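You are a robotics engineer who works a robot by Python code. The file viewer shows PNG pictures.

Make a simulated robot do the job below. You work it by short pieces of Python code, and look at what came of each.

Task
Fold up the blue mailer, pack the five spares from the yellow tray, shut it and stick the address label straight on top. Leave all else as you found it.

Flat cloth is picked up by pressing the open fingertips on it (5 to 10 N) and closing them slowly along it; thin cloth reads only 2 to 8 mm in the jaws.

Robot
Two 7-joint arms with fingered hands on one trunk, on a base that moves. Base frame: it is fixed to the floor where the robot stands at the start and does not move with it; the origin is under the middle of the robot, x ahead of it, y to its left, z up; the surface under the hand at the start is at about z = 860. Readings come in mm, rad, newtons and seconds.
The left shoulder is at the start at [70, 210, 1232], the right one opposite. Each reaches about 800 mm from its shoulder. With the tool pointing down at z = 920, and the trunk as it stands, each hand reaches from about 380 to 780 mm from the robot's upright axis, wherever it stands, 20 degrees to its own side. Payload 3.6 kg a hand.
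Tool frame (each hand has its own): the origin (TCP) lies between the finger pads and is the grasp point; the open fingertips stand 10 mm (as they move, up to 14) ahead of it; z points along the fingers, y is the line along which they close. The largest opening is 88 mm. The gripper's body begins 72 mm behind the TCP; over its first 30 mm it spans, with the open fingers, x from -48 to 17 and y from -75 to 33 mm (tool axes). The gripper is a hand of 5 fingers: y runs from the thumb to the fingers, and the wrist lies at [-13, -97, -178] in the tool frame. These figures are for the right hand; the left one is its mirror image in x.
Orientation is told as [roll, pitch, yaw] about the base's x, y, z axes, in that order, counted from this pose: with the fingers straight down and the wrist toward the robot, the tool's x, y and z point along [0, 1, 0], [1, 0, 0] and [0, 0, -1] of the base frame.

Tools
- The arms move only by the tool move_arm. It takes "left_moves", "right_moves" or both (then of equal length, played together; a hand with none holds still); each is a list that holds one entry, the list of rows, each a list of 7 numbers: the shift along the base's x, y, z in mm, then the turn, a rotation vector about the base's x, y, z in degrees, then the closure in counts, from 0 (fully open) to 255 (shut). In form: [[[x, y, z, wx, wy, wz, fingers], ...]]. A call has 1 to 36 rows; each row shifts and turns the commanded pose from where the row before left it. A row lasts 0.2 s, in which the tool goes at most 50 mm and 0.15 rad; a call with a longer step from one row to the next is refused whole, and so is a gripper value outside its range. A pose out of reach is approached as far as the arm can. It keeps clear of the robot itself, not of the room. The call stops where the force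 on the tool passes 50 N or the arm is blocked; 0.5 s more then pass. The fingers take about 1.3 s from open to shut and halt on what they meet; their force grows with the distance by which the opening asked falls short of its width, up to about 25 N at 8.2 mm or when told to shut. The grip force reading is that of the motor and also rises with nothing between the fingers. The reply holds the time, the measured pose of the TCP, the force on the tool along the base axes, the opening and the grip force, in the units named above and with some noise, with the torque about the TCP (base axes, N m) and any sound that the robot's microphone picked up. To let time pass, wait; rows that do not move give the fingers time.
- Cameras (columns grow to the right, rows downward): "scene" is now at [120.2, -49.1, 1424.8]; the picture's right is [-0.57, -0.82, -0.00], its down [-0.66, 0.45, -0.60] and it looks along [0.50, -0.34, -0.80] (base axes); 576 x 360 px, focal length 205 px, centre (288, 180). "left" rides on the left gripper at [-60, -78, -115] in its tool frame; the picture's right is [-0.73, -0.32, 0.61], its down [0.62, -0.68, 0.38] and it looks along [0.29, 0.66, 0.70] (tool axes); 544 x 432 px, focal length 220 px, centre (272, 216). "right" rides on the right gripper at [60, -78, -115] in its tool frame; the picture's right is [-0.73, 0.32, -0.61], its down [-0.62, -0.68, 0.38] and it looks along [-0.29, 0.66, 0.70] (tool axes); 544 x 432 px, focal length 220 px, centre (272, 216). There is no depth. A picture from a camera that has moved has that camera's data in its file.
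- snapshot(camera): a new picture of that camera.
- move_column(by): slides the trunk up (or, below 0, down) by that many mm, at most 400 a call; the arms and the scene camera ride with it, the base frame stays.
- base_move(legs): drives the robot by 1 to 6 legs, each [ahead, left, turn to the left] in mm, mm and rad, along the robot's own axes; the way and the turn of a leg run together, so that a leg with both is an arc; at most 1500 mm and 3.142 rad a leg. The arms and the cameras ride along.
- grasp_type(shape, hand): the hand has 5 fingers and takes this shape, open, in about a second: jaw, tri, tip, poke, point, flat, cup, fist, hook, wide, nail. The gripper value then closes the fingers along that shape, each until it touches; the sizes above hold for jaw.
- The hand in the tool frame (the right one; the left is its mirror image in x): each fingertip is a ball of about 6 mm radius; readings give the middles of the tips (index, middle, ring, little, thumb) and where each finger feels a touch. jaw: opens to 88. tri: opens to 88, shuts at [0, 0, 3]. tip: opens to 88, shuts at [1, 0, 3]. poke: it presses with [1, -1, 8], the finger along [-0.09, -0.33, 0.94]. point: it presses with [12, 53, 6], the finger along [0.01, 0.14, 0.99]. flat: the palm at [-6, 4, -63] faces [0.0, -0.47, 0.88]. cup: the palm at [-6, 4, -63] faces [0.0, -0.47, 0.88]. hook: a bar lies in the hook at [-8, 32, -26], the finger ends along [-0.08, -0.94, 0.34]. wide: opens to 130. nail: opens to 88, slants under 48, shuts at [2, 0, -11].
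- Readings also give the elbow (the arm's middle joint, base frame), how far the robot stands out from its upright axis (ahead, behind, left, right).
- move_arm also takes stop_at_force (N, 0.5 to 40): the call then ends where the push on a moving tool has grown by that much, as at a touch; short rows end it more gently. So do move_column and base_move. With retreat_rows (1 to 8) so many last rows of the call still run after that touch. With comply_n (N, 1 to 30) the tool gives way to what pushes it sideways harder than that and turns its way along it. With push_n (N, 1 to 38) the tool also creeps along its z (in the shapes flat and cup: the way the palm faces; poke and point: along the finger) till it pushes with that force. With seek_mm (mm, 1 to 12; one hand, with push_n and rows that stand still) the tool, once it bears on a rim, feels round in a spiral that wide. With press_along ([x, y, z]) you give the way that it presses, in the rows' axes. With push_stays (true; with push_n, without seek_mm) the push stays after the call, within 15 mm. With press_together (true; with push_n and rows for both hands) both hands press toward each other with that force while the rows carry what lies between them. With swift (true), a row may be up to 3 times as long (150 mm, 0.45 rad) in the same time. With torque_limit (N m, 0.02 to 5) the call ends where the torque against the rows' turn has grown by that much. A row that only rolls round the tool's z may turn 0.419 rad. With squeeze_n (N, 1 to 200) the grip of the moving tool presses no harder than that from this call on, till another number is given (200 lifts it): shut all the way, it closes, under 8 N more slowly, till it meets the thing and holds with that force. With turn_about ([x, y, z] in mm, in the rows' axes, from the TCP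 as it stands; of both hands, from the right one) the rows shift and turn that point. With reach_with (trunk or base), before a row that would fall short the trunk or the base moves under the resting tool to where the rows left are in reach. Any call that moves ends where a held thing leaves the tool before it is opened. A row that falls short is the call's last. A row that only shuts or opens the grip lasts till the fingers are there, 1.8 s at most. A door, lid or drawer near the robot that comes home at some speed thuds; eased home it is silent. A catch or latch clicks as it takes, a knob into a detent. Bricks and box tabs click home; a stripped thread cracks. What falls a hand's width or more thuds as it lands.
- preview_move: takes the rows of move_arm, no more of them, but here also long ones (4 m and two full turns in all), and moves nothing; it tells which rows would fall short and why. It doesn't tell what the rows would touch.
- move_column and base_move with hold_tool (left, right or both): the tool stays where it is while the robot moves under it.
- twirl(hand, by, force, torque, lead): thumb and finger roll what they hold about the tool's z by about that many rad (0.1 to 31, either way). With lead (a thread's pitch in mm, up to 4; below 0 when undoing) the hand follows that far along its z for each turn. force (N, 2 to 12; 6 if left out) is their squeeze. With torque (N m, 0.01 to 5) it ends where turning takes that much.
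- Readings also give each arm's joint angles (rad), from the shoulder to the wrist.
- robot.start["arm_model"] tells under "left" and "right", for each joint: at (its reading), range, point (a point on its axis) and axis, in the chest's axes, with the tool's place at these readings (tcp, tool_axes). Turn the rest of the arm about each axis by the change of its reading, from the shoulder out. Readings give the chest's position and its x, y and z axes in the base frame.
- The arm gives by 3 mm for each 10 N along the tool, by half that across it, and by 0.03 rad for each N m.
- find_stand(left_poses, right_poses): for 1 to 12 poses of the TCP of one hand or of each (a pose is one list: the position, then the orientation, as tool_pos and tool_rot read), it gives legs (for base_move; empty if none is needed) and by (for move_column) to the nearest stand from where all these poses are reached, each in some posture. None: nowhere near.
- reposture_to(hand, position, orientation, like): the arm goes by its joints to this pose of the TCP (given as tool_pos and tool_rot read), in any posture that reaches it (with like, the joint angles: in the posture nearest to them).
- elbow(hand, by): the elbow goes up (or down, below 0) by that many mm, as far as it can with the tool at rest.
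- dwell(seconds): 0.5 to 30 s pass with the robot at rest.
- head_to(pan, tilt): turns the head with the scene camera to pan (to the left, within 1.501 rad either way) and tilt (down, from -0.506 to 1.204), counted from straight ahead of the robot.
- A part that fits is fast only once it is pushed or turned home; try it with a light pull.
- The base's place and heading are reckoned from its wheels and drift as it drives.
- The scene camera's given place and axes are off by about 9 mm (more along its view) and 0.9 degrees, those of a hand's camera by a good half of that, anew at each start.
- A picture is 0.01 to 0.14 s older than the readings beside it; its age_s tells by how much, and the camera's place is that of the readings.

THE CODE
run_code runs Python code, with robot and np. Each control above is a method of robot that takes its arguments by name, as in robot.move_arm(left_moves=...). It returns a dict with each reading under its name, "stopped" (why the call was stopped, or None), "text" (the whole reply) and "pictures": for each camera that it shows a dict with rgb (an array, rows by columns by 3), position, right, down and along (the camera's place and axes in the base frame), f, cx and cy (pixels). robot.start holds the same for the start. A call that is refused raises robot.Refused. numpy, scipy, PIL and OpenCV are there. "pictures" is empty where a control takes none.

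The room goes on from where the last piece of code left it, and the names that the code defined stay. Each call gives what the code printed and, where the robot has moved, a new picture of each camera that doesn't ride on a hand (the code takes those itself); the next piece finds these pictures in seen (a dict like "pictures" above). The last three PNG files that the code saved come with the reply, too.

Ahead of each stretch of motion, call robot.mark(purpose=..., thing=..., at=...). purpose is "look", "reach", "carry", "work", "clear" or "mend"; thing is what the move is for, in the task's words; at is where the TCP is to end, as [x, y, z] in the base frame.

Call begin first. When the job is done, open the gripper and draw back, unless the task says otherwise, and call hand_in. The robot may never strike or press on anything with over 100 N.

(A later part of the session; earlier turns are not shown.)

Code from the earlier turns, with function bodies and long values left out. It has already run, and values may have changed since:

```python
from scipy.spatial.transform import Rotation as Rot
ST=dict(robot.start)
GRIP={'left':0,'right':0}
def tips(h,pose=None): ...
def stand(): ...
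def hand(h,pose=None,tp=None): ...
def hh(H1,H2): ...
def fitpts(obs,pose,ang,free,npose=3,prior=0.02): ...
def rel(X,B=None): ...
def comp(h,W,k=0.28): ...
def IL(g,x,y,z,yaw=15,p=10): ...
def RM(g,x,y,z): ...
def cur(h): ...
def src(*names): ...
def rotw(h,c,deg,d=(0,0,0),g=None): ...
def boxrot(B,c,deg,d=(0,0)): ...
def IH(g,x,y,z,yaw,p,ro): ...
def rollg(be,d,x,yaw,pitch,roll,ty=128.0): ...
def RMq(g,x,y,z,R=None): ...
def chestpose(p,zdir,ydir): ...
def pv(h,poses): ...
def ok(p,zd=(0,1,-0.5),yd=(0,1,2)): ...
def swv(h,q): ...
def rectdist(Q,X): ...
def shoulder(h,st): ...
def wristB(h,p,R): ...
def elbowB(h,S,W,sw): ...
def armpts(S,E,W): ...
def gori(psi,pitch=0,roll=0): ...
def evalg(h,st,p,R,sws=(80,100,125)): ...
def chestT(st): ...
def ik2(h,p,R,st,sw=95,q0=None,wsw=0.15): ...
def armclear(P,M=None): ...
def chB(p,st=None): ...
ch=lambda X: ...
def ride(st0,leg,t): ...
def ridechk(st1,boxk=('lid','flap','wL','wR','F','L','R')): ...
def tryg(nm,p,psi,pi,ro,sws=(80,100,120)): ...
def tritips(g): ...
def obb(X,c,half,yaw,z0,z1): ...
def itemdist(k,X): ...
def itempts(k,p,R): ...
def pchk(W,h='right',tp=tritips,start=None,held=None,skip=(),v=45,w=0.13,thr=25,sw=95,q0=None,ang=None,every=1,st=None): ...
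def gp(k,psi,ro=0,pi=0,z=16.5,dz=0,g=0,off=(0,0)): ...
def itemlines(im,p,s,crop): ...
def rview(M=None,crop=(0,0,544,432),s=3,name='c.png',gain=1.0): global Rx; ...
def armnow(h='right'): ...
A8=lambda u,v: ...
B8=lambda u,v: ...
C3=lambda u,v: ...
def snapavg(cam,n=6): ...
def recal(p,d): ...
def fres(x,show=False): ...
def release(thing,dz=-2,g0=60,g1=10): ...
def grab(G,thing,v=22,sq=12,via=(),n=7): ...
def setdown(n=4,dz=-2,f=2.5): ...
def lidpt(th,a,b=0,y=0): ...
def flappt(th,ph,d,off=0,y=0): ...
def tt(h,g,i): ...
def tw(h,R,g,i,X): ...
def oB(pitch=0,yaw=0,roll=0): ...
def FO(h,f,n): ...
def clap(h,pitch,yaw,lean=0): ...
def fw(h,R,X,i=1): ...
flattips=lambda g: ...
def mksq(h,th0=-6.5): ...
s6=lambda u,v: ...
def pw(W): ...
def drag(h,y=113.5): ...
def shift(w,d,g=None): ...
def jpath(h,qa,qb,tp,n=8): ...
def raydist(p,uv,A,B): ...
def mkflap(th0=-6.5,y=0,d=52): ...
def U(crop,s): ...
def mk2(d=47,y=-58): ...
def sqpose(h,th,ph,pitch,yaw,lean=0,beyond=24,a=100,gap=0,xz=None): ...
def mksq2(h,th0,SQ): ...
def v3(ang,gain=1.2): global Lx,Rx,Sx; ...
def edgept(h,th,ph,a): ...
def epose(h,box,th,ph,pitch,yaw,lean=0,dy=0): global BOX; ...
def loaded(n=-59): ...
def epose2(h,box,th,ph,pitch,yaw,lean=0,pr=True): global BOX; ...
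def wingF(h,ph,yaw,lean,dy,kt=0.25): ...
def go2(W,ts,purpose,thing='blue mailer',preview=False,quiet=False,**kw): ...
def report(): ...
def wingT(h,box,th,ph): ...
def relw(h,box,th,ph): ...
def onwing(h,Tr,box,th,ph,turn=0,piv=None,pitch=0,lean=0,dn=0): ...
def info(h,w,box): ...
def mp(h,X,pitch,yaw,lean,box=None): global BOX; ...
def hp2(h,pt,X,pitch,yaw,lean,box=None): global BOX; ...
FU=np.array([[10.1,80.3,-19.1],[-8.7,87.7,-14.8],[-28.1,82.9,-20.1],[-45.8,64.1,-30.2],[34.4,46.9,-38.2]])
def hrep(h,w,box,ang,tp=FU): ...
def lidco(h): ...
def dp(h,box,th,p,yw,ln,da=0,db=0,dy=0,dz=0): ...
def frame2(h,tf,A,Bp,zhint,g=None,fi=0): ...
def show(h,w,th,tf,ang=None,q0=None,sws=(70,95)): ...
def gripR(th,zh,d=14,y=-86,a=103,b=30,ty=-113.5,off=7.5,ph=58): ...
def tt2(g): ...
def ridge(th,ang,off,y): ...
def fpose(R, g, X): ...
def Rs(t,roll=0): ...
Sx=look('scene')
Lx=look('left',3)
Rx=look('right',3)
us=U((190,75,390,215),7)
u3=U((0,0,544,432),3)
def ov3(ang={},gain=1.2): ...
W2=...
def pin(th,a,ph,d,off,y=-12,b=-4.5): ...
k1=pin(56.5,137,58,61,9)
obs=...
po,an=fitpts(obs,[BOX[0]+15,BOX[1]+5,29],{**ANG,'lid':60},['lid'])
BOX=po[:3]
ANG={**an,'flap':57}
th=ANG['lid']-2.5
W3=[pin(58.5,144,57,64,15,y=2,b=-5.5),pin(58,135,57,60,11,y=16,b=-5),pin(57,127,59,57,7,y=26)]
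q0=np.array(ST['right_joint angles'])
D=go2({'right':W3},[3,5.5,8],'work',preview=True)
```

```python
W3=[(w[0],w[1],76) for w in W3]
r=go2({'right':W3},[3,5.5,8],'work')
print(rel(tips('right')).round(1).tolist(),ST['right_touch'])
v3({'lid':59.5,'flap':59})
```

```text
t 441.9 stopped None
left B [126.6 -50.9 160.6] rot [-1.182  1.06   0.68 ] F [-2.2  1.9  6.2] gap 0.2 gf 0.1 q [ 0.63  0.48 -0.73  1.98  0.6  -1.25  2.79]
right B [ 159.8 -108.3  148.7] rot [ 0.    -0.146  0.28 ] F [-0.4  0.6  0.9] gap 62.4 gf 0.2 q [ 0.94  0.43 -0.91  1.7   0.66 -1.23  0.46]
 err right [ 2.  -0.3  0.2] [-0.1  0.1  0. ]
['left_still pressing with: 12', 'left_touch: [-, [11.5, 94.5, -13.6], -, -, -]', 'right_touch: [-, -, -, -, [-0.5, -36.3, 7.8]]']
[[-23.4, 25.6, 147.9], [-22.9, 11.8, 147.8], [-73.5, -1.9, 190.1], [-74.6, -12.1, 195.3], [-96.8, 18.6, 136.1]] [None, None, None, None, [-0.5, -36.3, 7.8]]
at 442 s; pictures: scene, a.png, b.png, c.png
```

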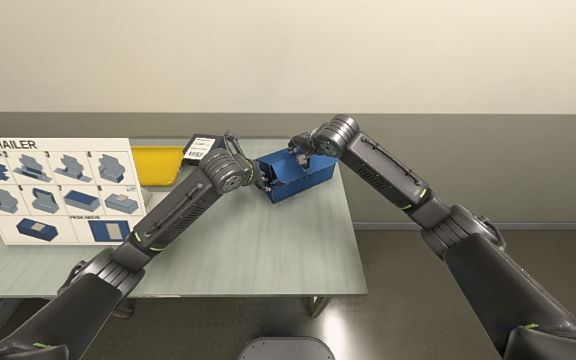

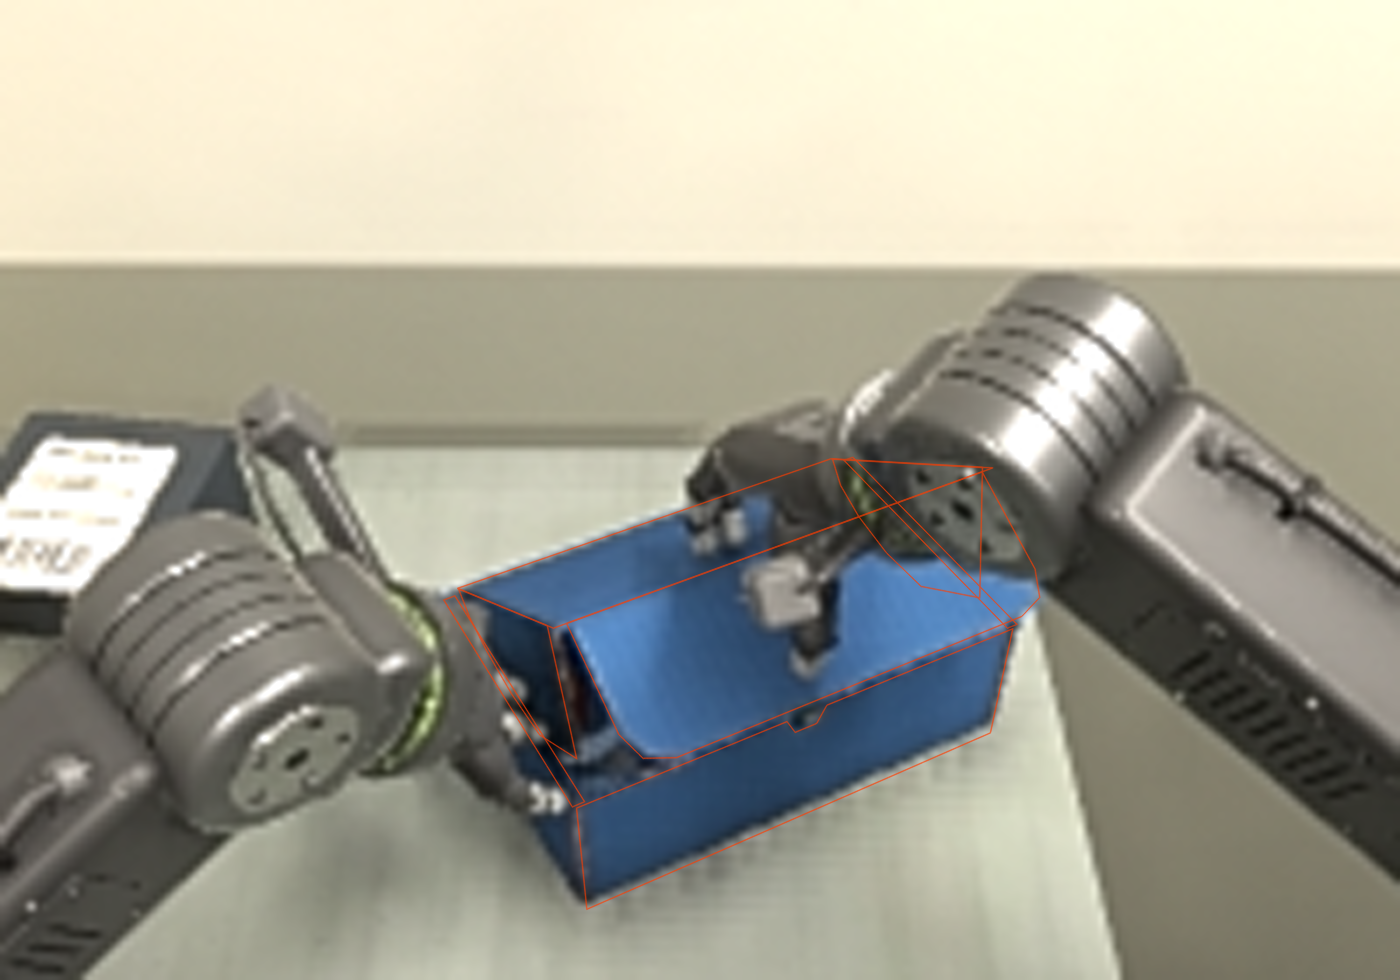

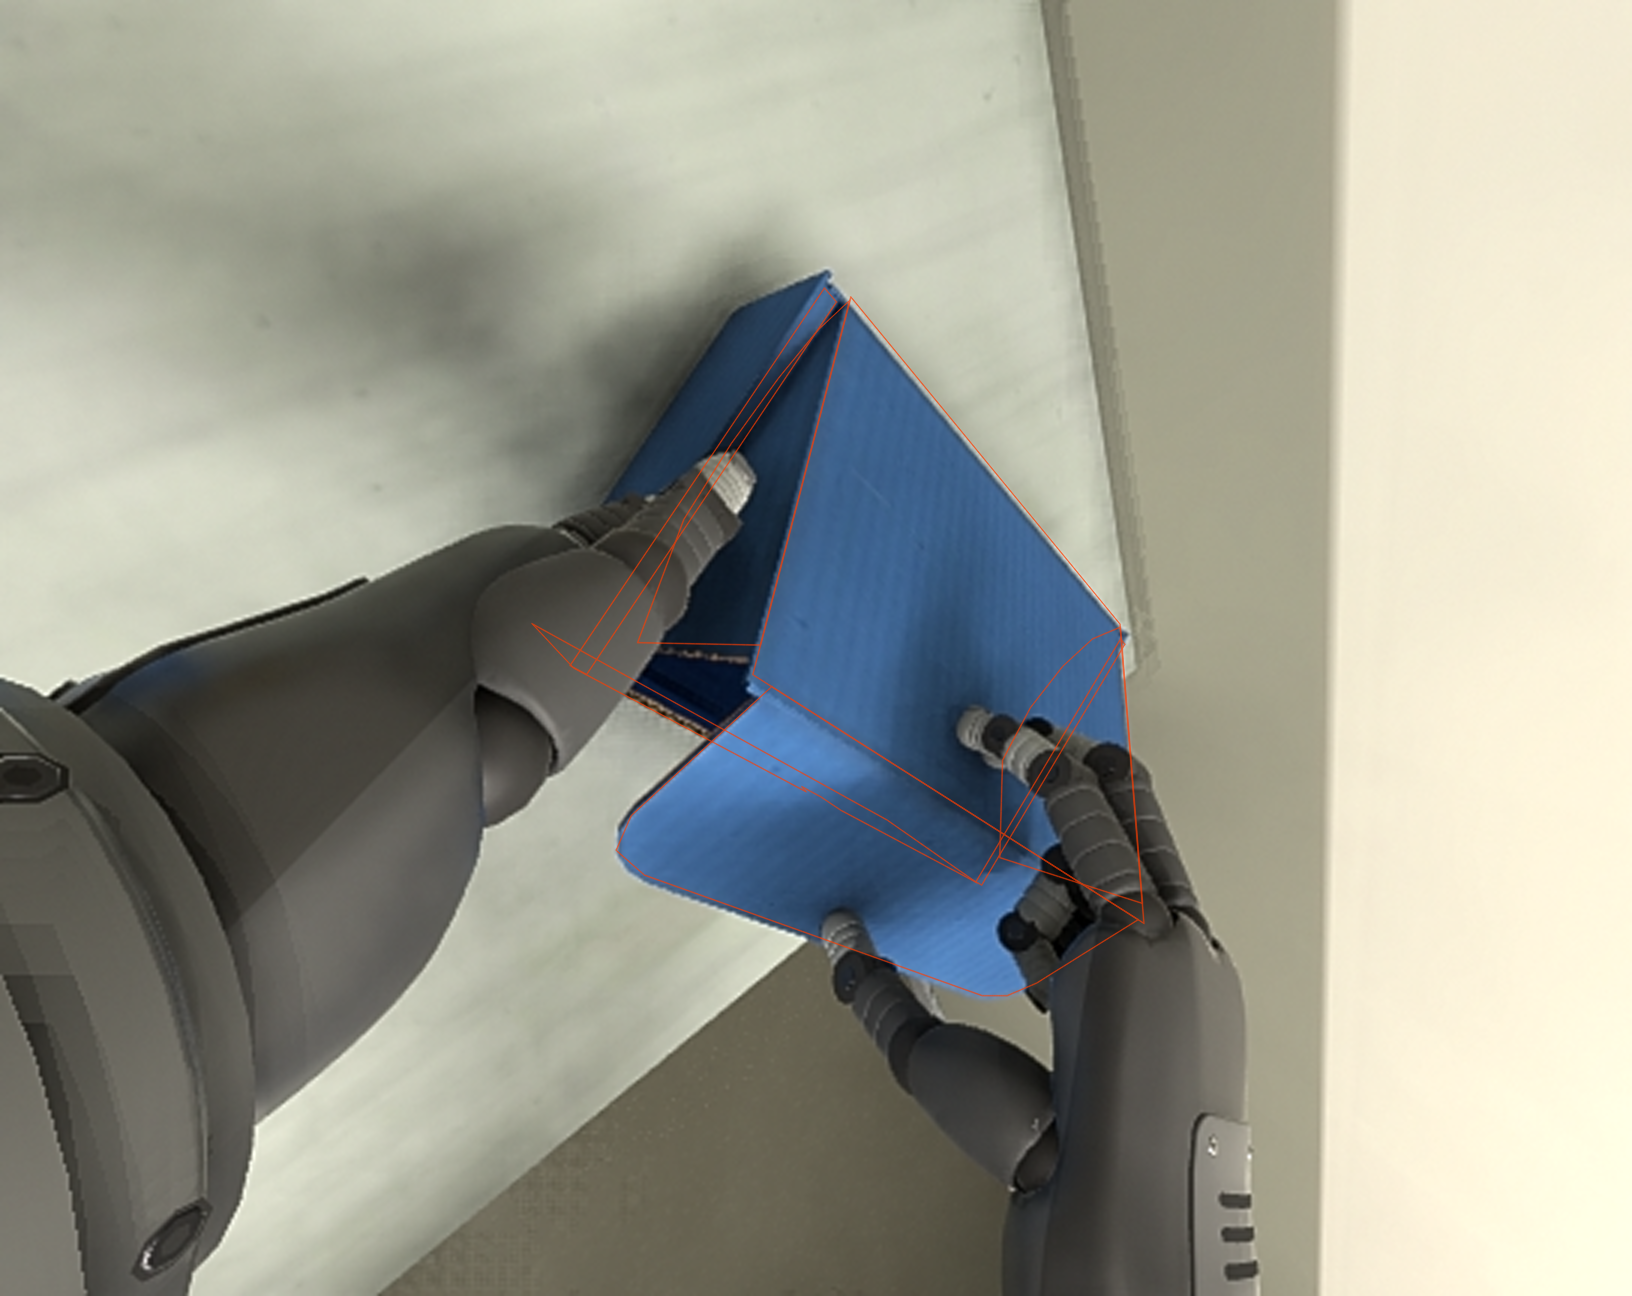

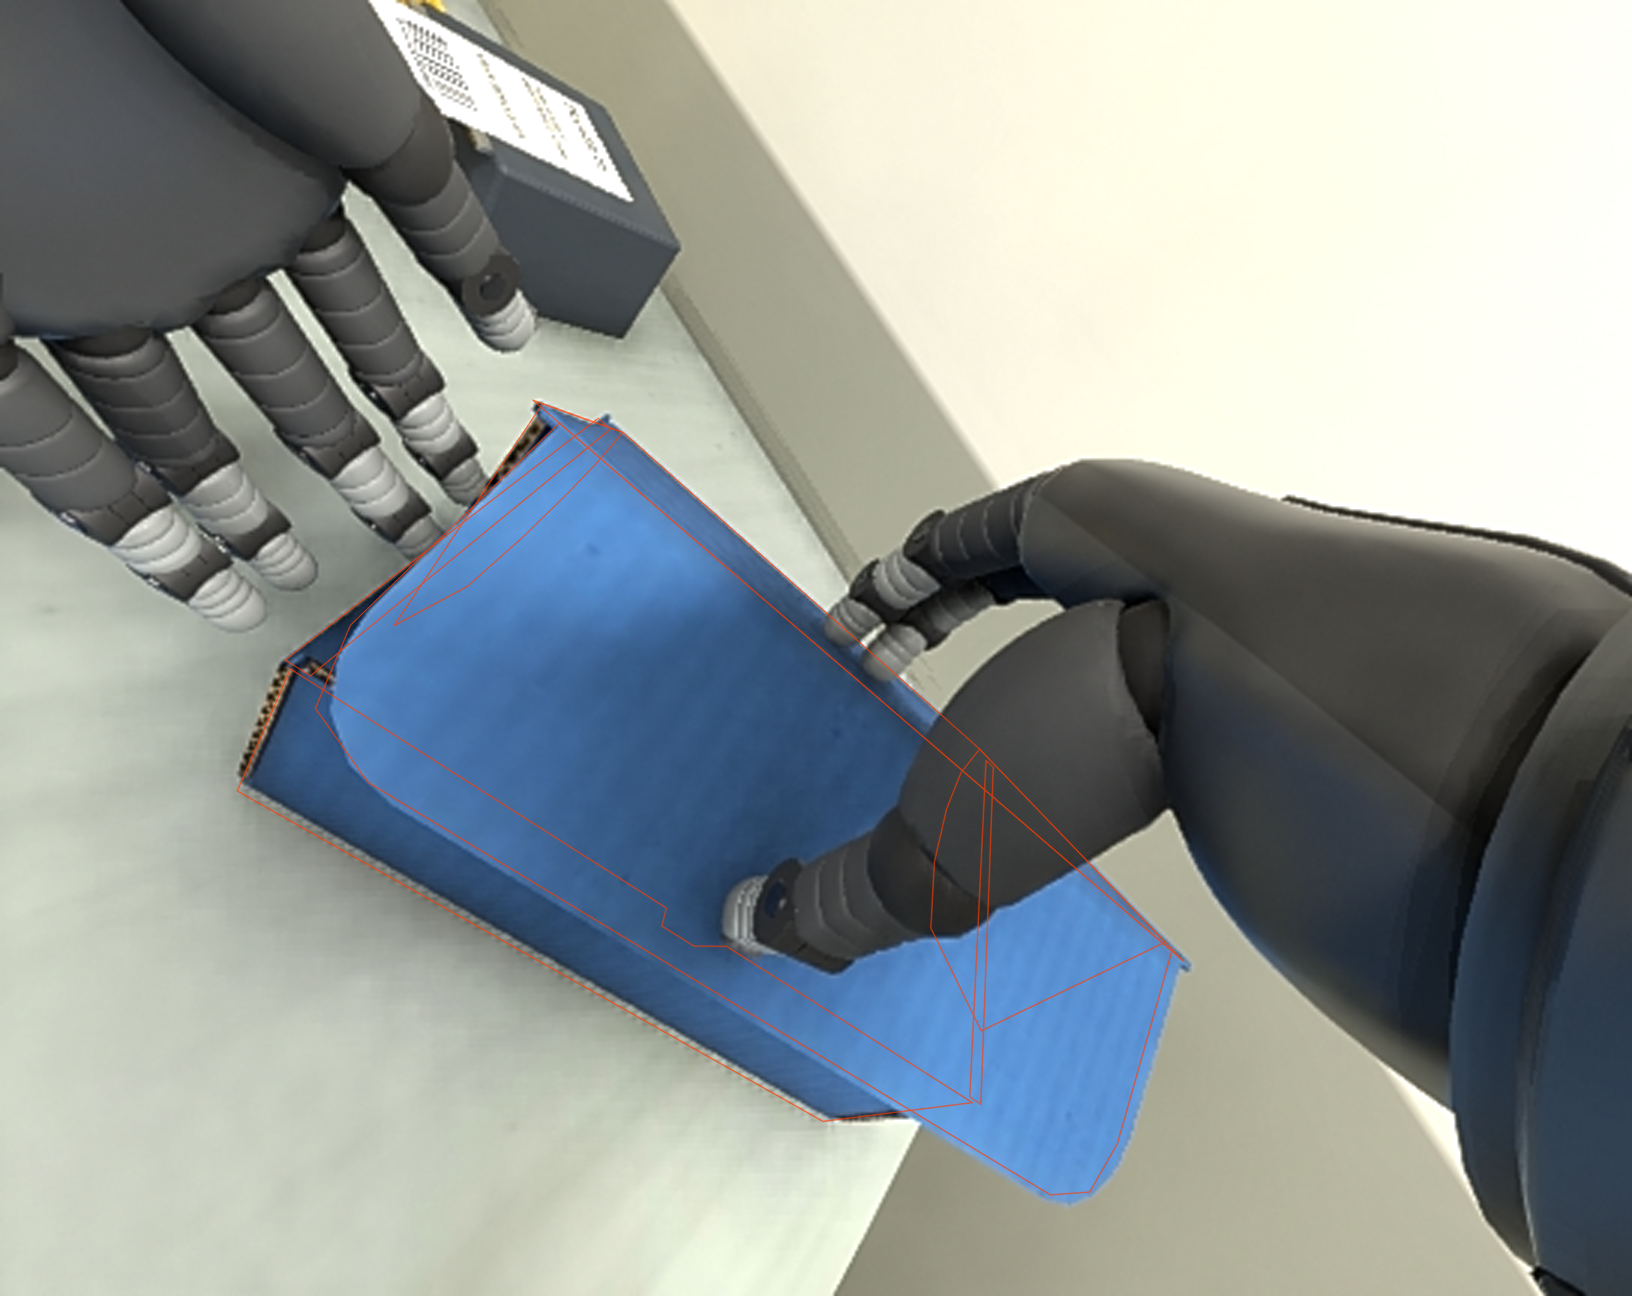

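```python
W4=[pin(56.5,126,75,52,3,y=26),pin(56.5,123,95,47,1,y=26),pin(57,120,110,42,0,y=26)]
W4=W4+[W4[-1]]
D=go2({'right':W4},[4,7.5,11,13],'work',preview=True)
print([np.linalg.norm(Rot.from_matrix(D['right'][i+1][1]@D['right'][i][1].T).as_rotvec()).round(3) for i in range(13)],[round(w[2]) for w in W4])
r=go2({'right':W4},[4,7.5,11,13],'work')
print(rel(tips('right')).round(1).tolist(),ST['right_touch']);print(rel(tips('left')).round(1).tolist())
v3({'lid':59.5,'flap':106})
```

```text
every row is in reach
[np.float64(0.027), np.float64(0.052), np.float64(0.061), np.float64(0.061), np.float64(0.065), np.float64(0.067), np.float64(0.067), np.float64(0.046), np.float64(0.033), np.float64(0.033), np.float64(0.017), np.float64(0.0), np.float64(0.0)] [95, 126, 156, 156]
t 445.1 stopped None
left B [126.3 -51.7 160.1] rot [-1.205  1.045  0.654] F [ 2.1  1.4 12.2] gap 0.2 gf 0.0 q [ 0.62  0.48 -0.74  1.98  0.58 -1.23  2.78]
right B [176.5 -94.6 135.7] rot [ 0.007 -0.672  0.28 ] F [-2.6 -2.   1.4] gap 37.4 gf 4.3 q [ 0.61  0.45 -0.8   1.78  0.18 -0.64  0.58]
 err right [-2.5  2.1  0.1] [0.1 0.3 0.2]
['left_mean force: [1.67, 1.11, 12.03]', 'left_still pressing with: 12', 'left_touch: [-, [12.1, 93.8, -14.6], [29.4, 85.7, -18.8], -, -]', 'right_mean force: [-3.77, -1.25, 2.66]', 'right_touch: [[7.0, 19.5, 4.6], [-6.7, 19.9, 3.0], -, -, [-0.1, -20.9, 5.5]]']
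[[-17.7, 30.3, 144.6], [-18.4, 16.6, 144.3], [-73.8, 1.5, 167.1], [-78.7, -8.2, 170.6], [-55.2, 22.8, 115.0]] [[7.0, 19.5, 4.6], [-6.7, 19.9, 3.0], None, None, [-0.1, -20.9, 5.5]]
[[-17.5, 120.3, 94.3], [-30.1, 118.3, 78.4], [-48.8, 121.1, 75.2], [-76.2, 127.8, 85.8], [-12.7, 131.0, 139.1]]
at 445 s; pictures: scene, a.png, b.png, c.png
```

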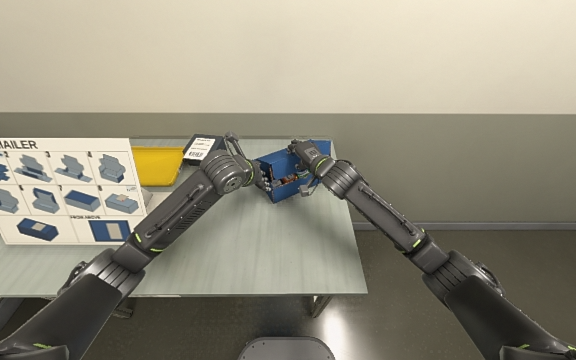

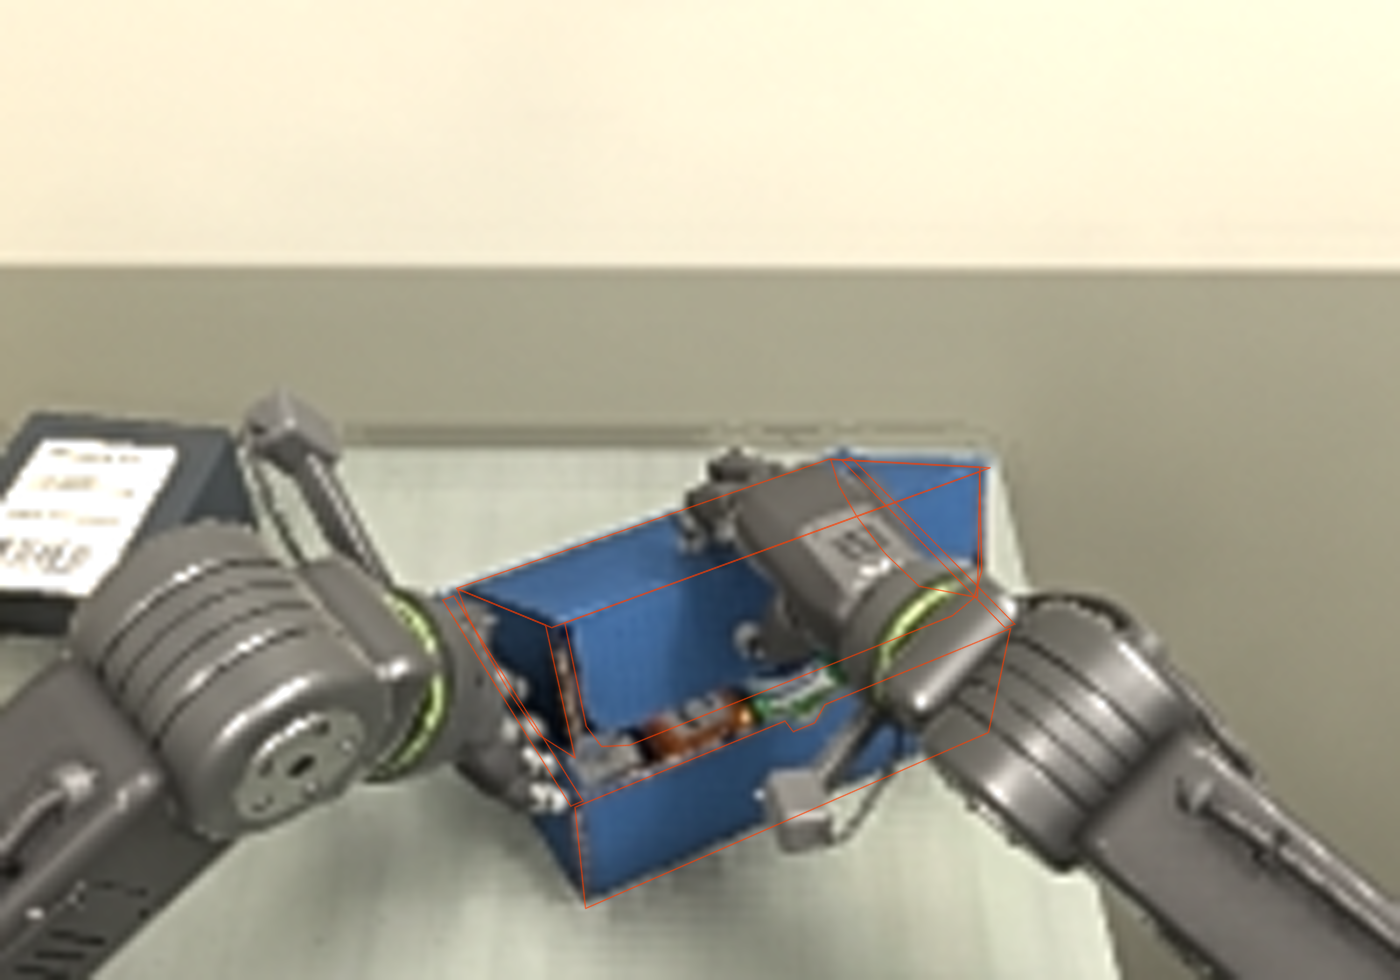

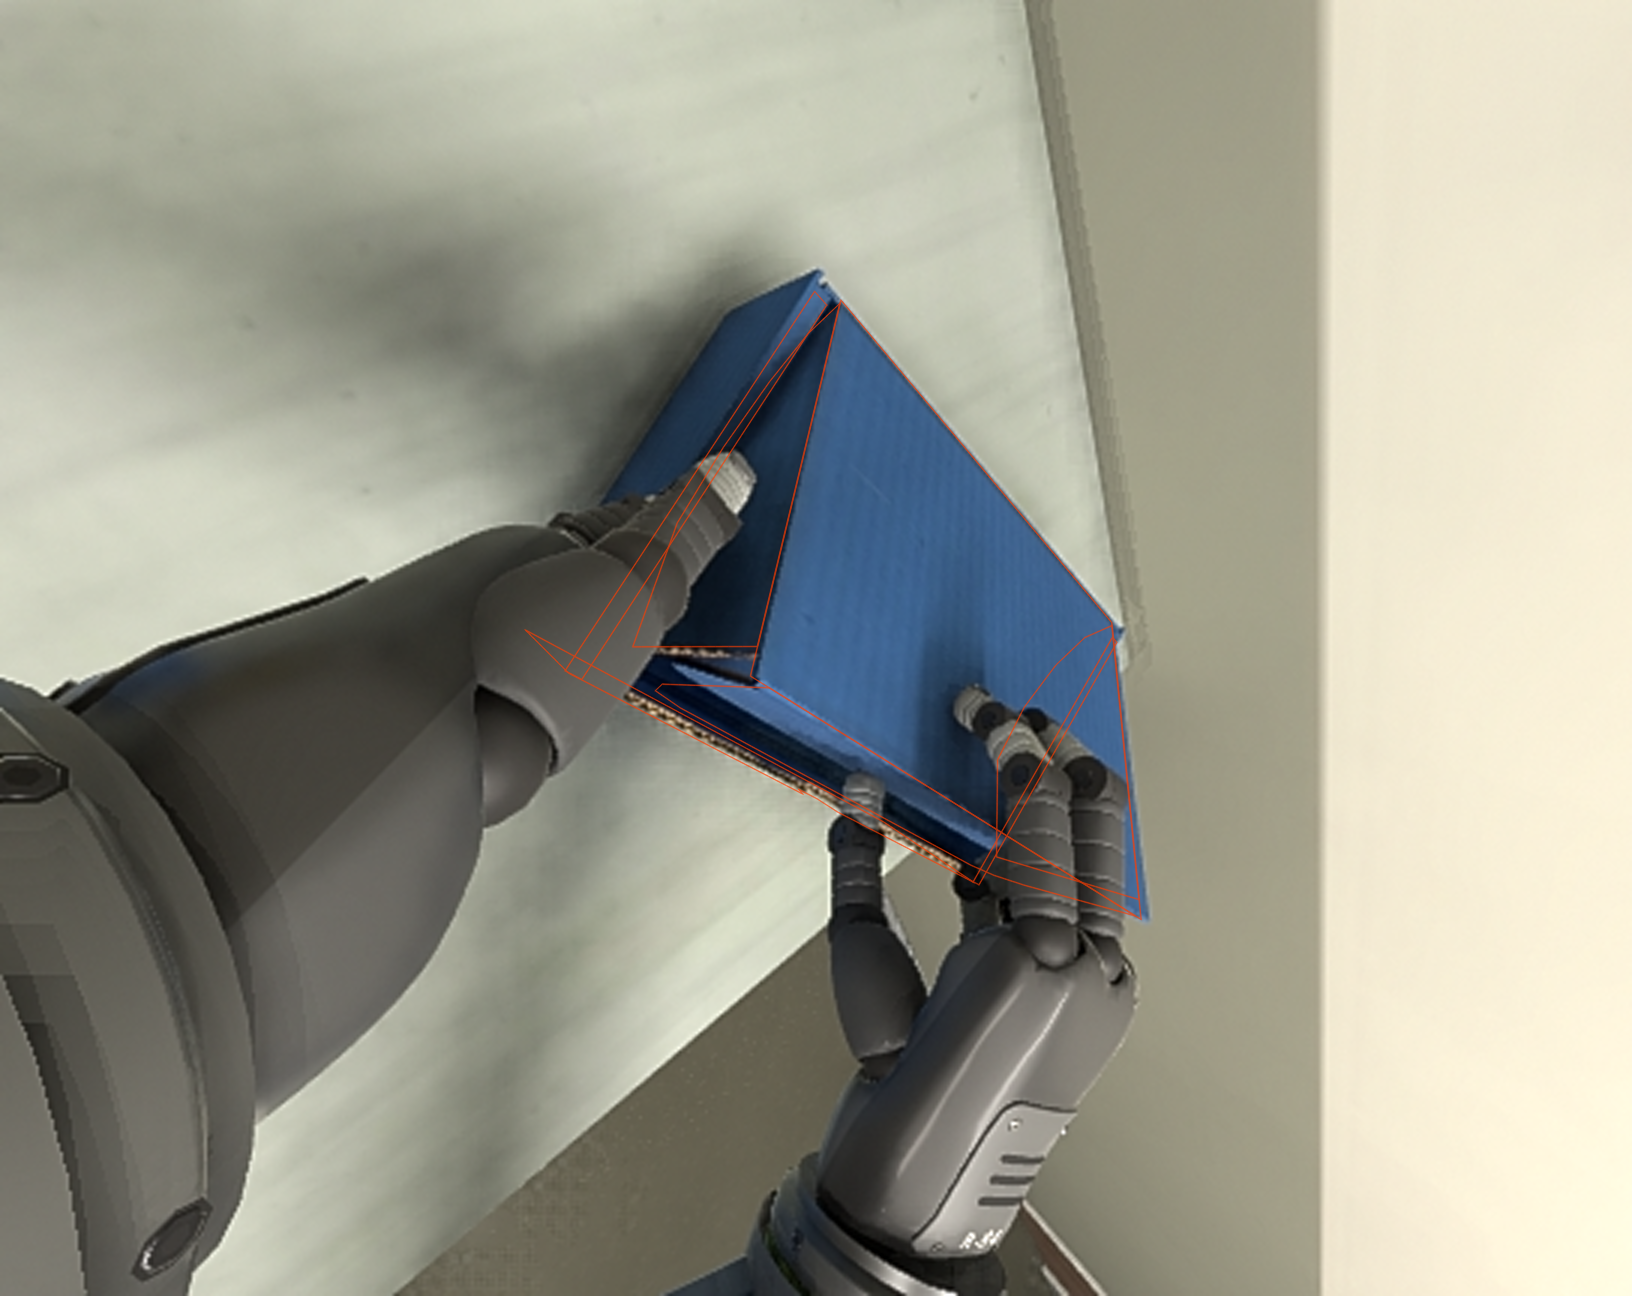

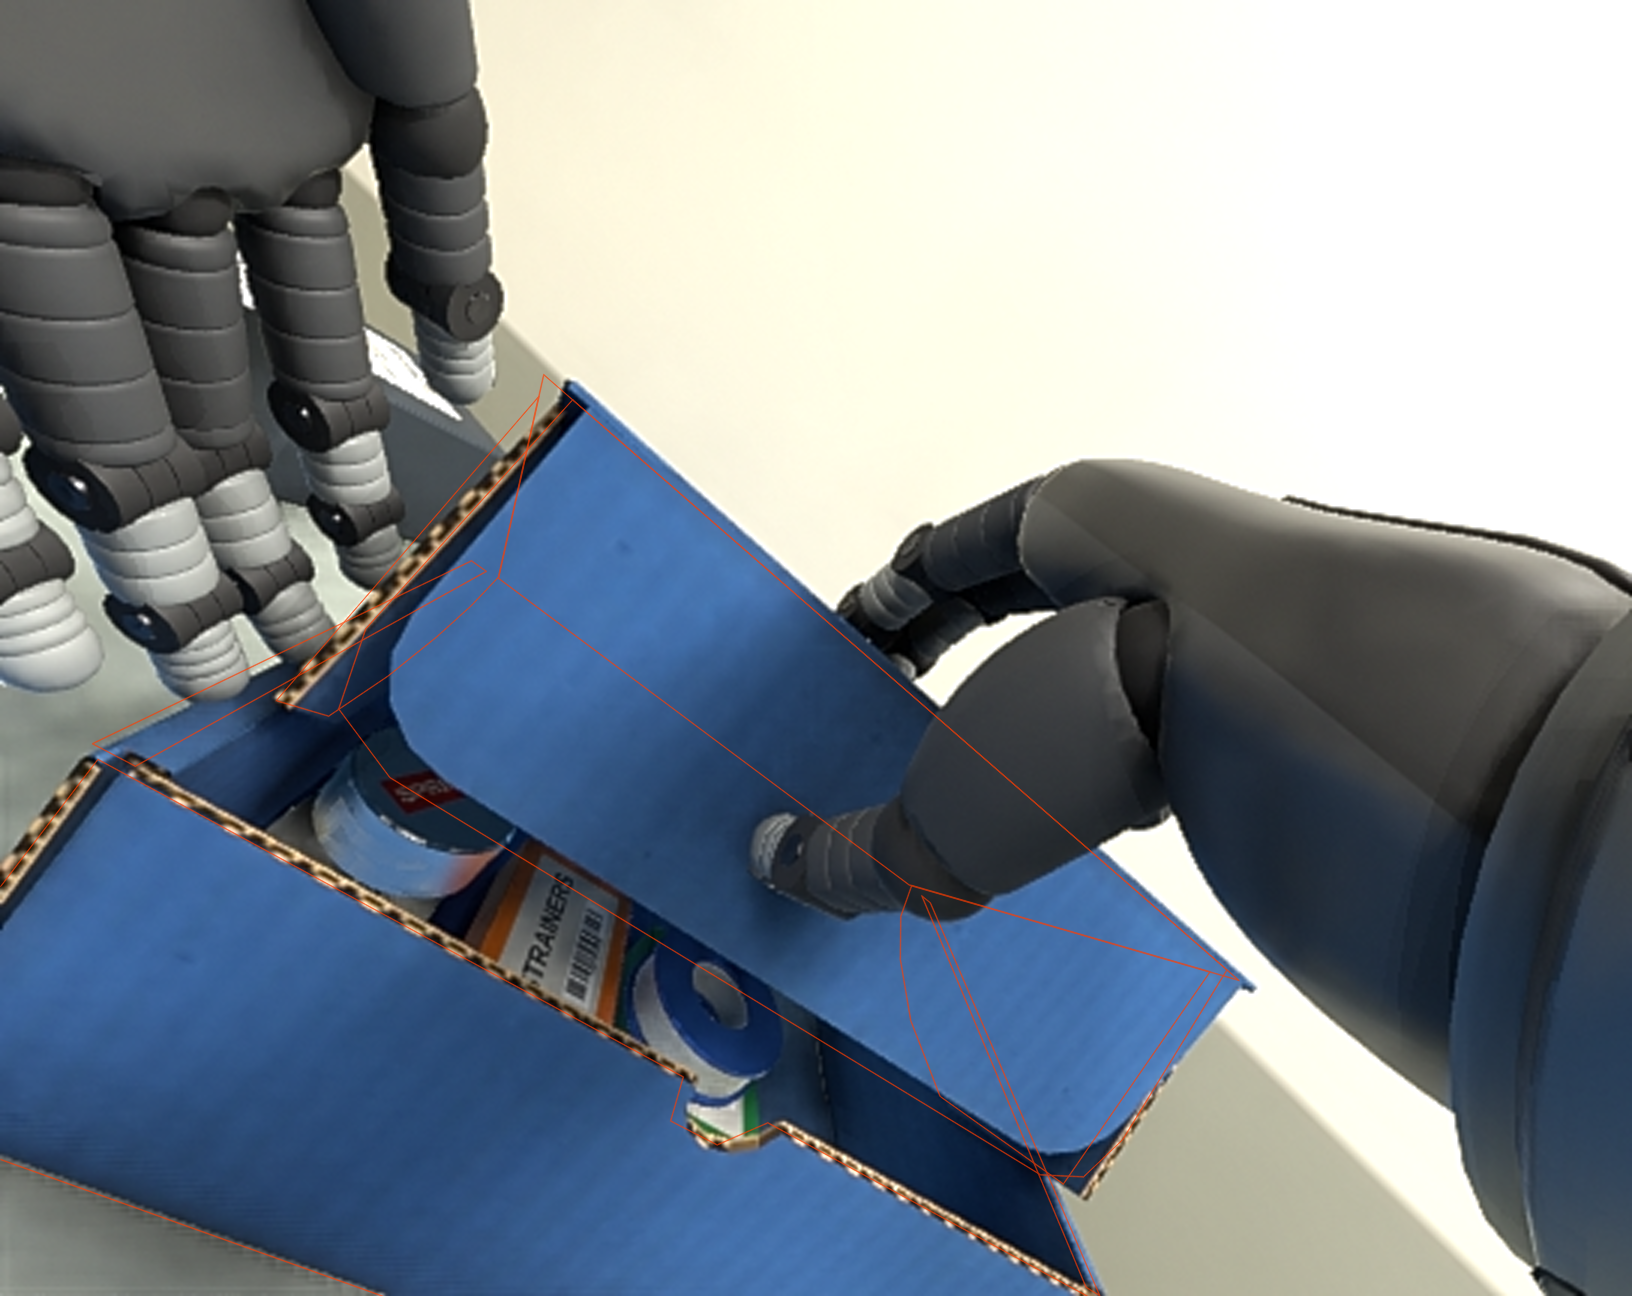

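```python
W5=[pin(63,121,110,41,0.5,y=28),pin(69.5,122,108,35,2,y=28),fpose(oB(-40,0,0),105,lidpt(77,124,-4.5,21)),fpose(oB(-30,0,0),70,lidpt(84,126,-4.5,21)),fpose(oB(-24,0,0),60,lidpt(89,128,-4.5,21))]
ts=[3,6,10,13,15]
D=go2({'right':W5},ts,'work',preview=True)
thr=np.interp(np.arange(16),[0,3.4,6.2,9.8,12.7,15],[57,63,69.5,77,84,89])
for i,w in enumerate(D['right']):
    T=rel(tritips(w[2])@w[1].T+w[0]);a=0 if i==0 else np.linalg.norm(Rot.from_matrix(w[1]@D['right'][i-1][1].T).as_rotvec())
    print(i,round(thr[i]),'rot%.2f'%a,T[[0,4]].round().tolist(),round(w[2]),end='');hrep('right',w,BOX,{'lid':thr[i]+2.5,'flap':min(110,110-(thr[i]-66)*1.0)},tritips(w[2]))
```

```text
every row is in reach
0 57 rot0.00 [[-19.0, 29.0, 144.0], [-56.0, 23.0, 115.0]] 156   {'lid:index': -4, 'lid:middle': -4, 'lid:ring': 4, 'flap:ring': 4, 'flap:thumb': -7}
1 59 rot0.02 [[-20.0, 29.0, 142.0], [-56.0, 23.0, 113.0]] 156   {'lid:index': -2, 'lid:middle': -2, 'flap:thumb': -7}
2 61 rot0.03 [[-22.0, 28.0, 139.0], [-57.0, 22.0, 109.0]] 157   {'lid:index': -2, 'lid:middle': -2, 'flap:thumb': -7}
3 62 rot0.04 [[-25.0, 28.0, 135.0], [-58.0, 22.0, 104.0]] 158   {'lid:index': -3, 'lid:middle': -3, 'flap:thumb': -7}
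4 64 rot0.02 [[-27.0, 28.0, 131.0], [-60.0, 22.0, 100.0]] 160   {'lid:index': -3, 'lid:middle': -3, 'flap:thumb': -7}
5 67 rot0.00 [[-29.0, 28.0, 127.0], [-61.0, 22.0, 96.0]] 163   {'lid:index': -3, 'lid:middle': -3, 'flap:thumb': -7}
6 69 rot0.00 [[-32.0, 28.0, 122.0], [-63.0, 22.0, 93.0]] 167   {'lid:index': -3, 'lid:middle': -3, 'flap:thumb': -7}
7 71 rot0.02 [[-34.0, 28.0, 119.0], [-69.0, 22.0, 86.0]] 152   {'lid:index': -3, 'lid:middle': -3, 'flap:thumb': -4}
8 73 rot0.02 [[-36.0, 28.0, 115.0], [-76.0, 22.0, 79.0]] 135   {'lid:index': -3, 'lid:middle': -3, 'flap:thumb': 2, 'F:thumb': -3}
9 75 rot0.02 [[-38.0, 28.0, 110.0], [-84.0, 22.0, 72.0]] 118   {'lid:index': -3, 'lid:middle': -3, 'F:thumb': 1}
10 77 rot0.03 [[-41.0, 27.0, 106.0], [-91.0, 21.0, 66.0]] 102   {'lid:index': -3, 'lid:middle': -3}
11 80 rot0.06 [[-43.0, 27.0, 101.0], [-99.0, 21.0, 61.0]] 89   {'lid:index': -3, 'lid:middle': -4}
12 82 rot0.06 [[-45.0, 27.0, 95.0], [-107.0, 21.0, 58.0]] 76   {'lid:index': -4, 'lid:middle': -4}
13 85 rot0.06 [[-46.0, 28.0, 90.0], [-114.0, 21.0, 54.0]] 67   {'lid:index': -5, 'lid:middle': -5}
14 87 rot0.05 [[-48.0, 28.0, 84.0], [-119.0, 22.0, 52.0]] 62   {'lid:index': -5, 'lid:middle': -5}
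15 89 rot0.03 [[-48.0, 28.0, 82.0], [-121.0, 22.0, 51.0]] 60   {'lid:index': -3, 'lid:middle': -3}
at 445 s; pictures: scene
```

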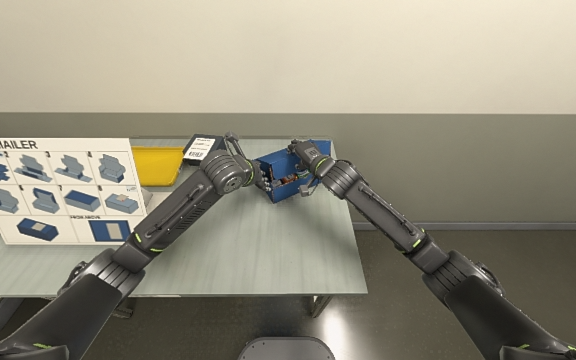

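```python
W5=[pin(63,121,110,41,0.5,y=28),pin(69,122,108,35,2,y=28),fpose(oB(-29,0,0),112,lidpt(70.5,123,-4.5,21)),fpose(oB(-23,0,0),75,lidpt(77,125,-4.5,21)),fpose(oB(-22,0,0),65,lidpt(88,128,-4.5,21))]
ts=[3,6,9.5,12.5,16]
D=go2({'right':W5},ts,'work',preview=True);ok=True
for i,w in enumerate(D['right']):
    T=rel(tritips(w[2])@w[1].T+w[0]);a=0 if i==0 else np.linalg.norm(Rot.from_matrix(w[1]@D['right'][i-1][1].T).as_rotvec())
    dw=np.hypot(T[4][0]+76,T[4][2]-76);ok&=(a<0.15) and dw>13
    print(i,'rot%.2f'%a,T[[0,4]].round().tolist(),round(w[2]),round(dw))
if ok:
    r=go2({'right':W5},ts,'work',stop_at_force=10)
    print(rel(tips('right')).round(1).tolist(),ST['right_touch']);print(rel(tips('left')).round(1).tolist())
    v3({'lid':90.5,'flap':90})
```

```text
every row is in reach
0 rot0.00 [[-19.0, 29.0, 144.0], [-56.0, 23.0, 115.0]] 156 44
1 rot0.02 [[-20.0, 29.0, 142.0], [-56.0, 23.0, 113.0]] 156 42
2 rot0.03 [[-22.0, 28.0, 139.0], [-57.0, 22.0, 109.0]] 157 38
3 rot0.04 [[-25.0, 28.0, 135.0], [-58.0, 22.0, 104.0]] 158 33
4 rot0.01 [[-27.0, 28.0, 131.0], [-60.0, 22.0, 100.0]] 160 29
5 rot0.00 [[-29.0, 28.0, 126.0], [-61.0, 22.0, 96.0]] 163 25
6 rot0.00 [[-32.0, 28.0, 123.0], [-63.0, 22.0, 94.0]] 166 22
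7 rot0.07 [[-32.0, 28.0, 122.0], [-69.0, 22.0, 92.0]] 153 18
8 rot0.08 [[-33.0, 28.0, 122.0], [-77.0, 22.0, 92.0]] 136 16
9 rot0.08 [[-34.0, 28.0, 121.0], [-86.0, 22.0, 91.0]] 118 18
10 rot0.05 [[-36.0, 27.0, 119.0], [-93.0, 21.0, 90.0]] 103 22
11 rot0.04 [[-39.0, 27.0, 114.0], [-101.0, 21.0, 85.0]] 90 27
12 rot0.04 [[-41.0, 27.0, 108.0], [-109.0, 21.0, 80.0]] 76 33
13 rot0.01 [[-44.0, 28.0, 102.0], [-113.0, 22.0, 74.0]] 72 37
14 rot0.01 [[-46.0, 28.0, 95.0], [-116.0, 22.0, 67.0]] 69 41
15 rot0.00 [[-48.0, 28.0, 88.0], [-119.0, 22.0, 60.0]] 66 46
16 rot0.00 [[-48.0, 27.0, 84.0], [-120.0, 22.0, 56.0]] 65 48
t 449.3 stopped None
left B [125.4 -50.8 157.8] rot [-1.193  1.06   0.671] F [-1.   1.9  8.9] gap 0.2 gf 0.1 q [ 0.62  0.48 -0.73  1.98  0.59 -1.23  2.78]
right B [ 138.5 -118.2   77.7] rot [-0.002 -0.396  0.276] F [ 1.6 -0.3  3.3] gap 64.6 gf 0.1 q [ 0.63  0.54 -0.9   1.82  0.33 -0.85  0.57]
 err right [ 1.3 -0.8  1.7] [ 0.2 -0.7 -0.2]
['left_still pressing with: 12', 'left_touch: [-, [10.9, 90.5, -15.0], [27.7, 84.0, -15.7], -, -]', 'right_touch: [[6.8, 36.3, 8.7], [-6.9, 40.1, 10.3], -, -, -]']
[[-47.9, 26.7, 86.1], [-46.7, 14.1, 85.8], [-106.8, -0.9, 114.1], [-109.9, -10.7, 120.0], [-118.8, 20.5, 56.5]] [[6.8, 36.3, 8.7], [-6.9, 40.1, 10.3], None, None, None]
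[[-19.1, 121.8, 91.3], [-32.7, 123.2, 72.3], [-49.5, 118.2, 77.3], [-78.0, 128.9, 83.7], [-13.7, 132.6, 136.0]]
at 449 s; pictures: scene, a.png, b.png, c.png
```

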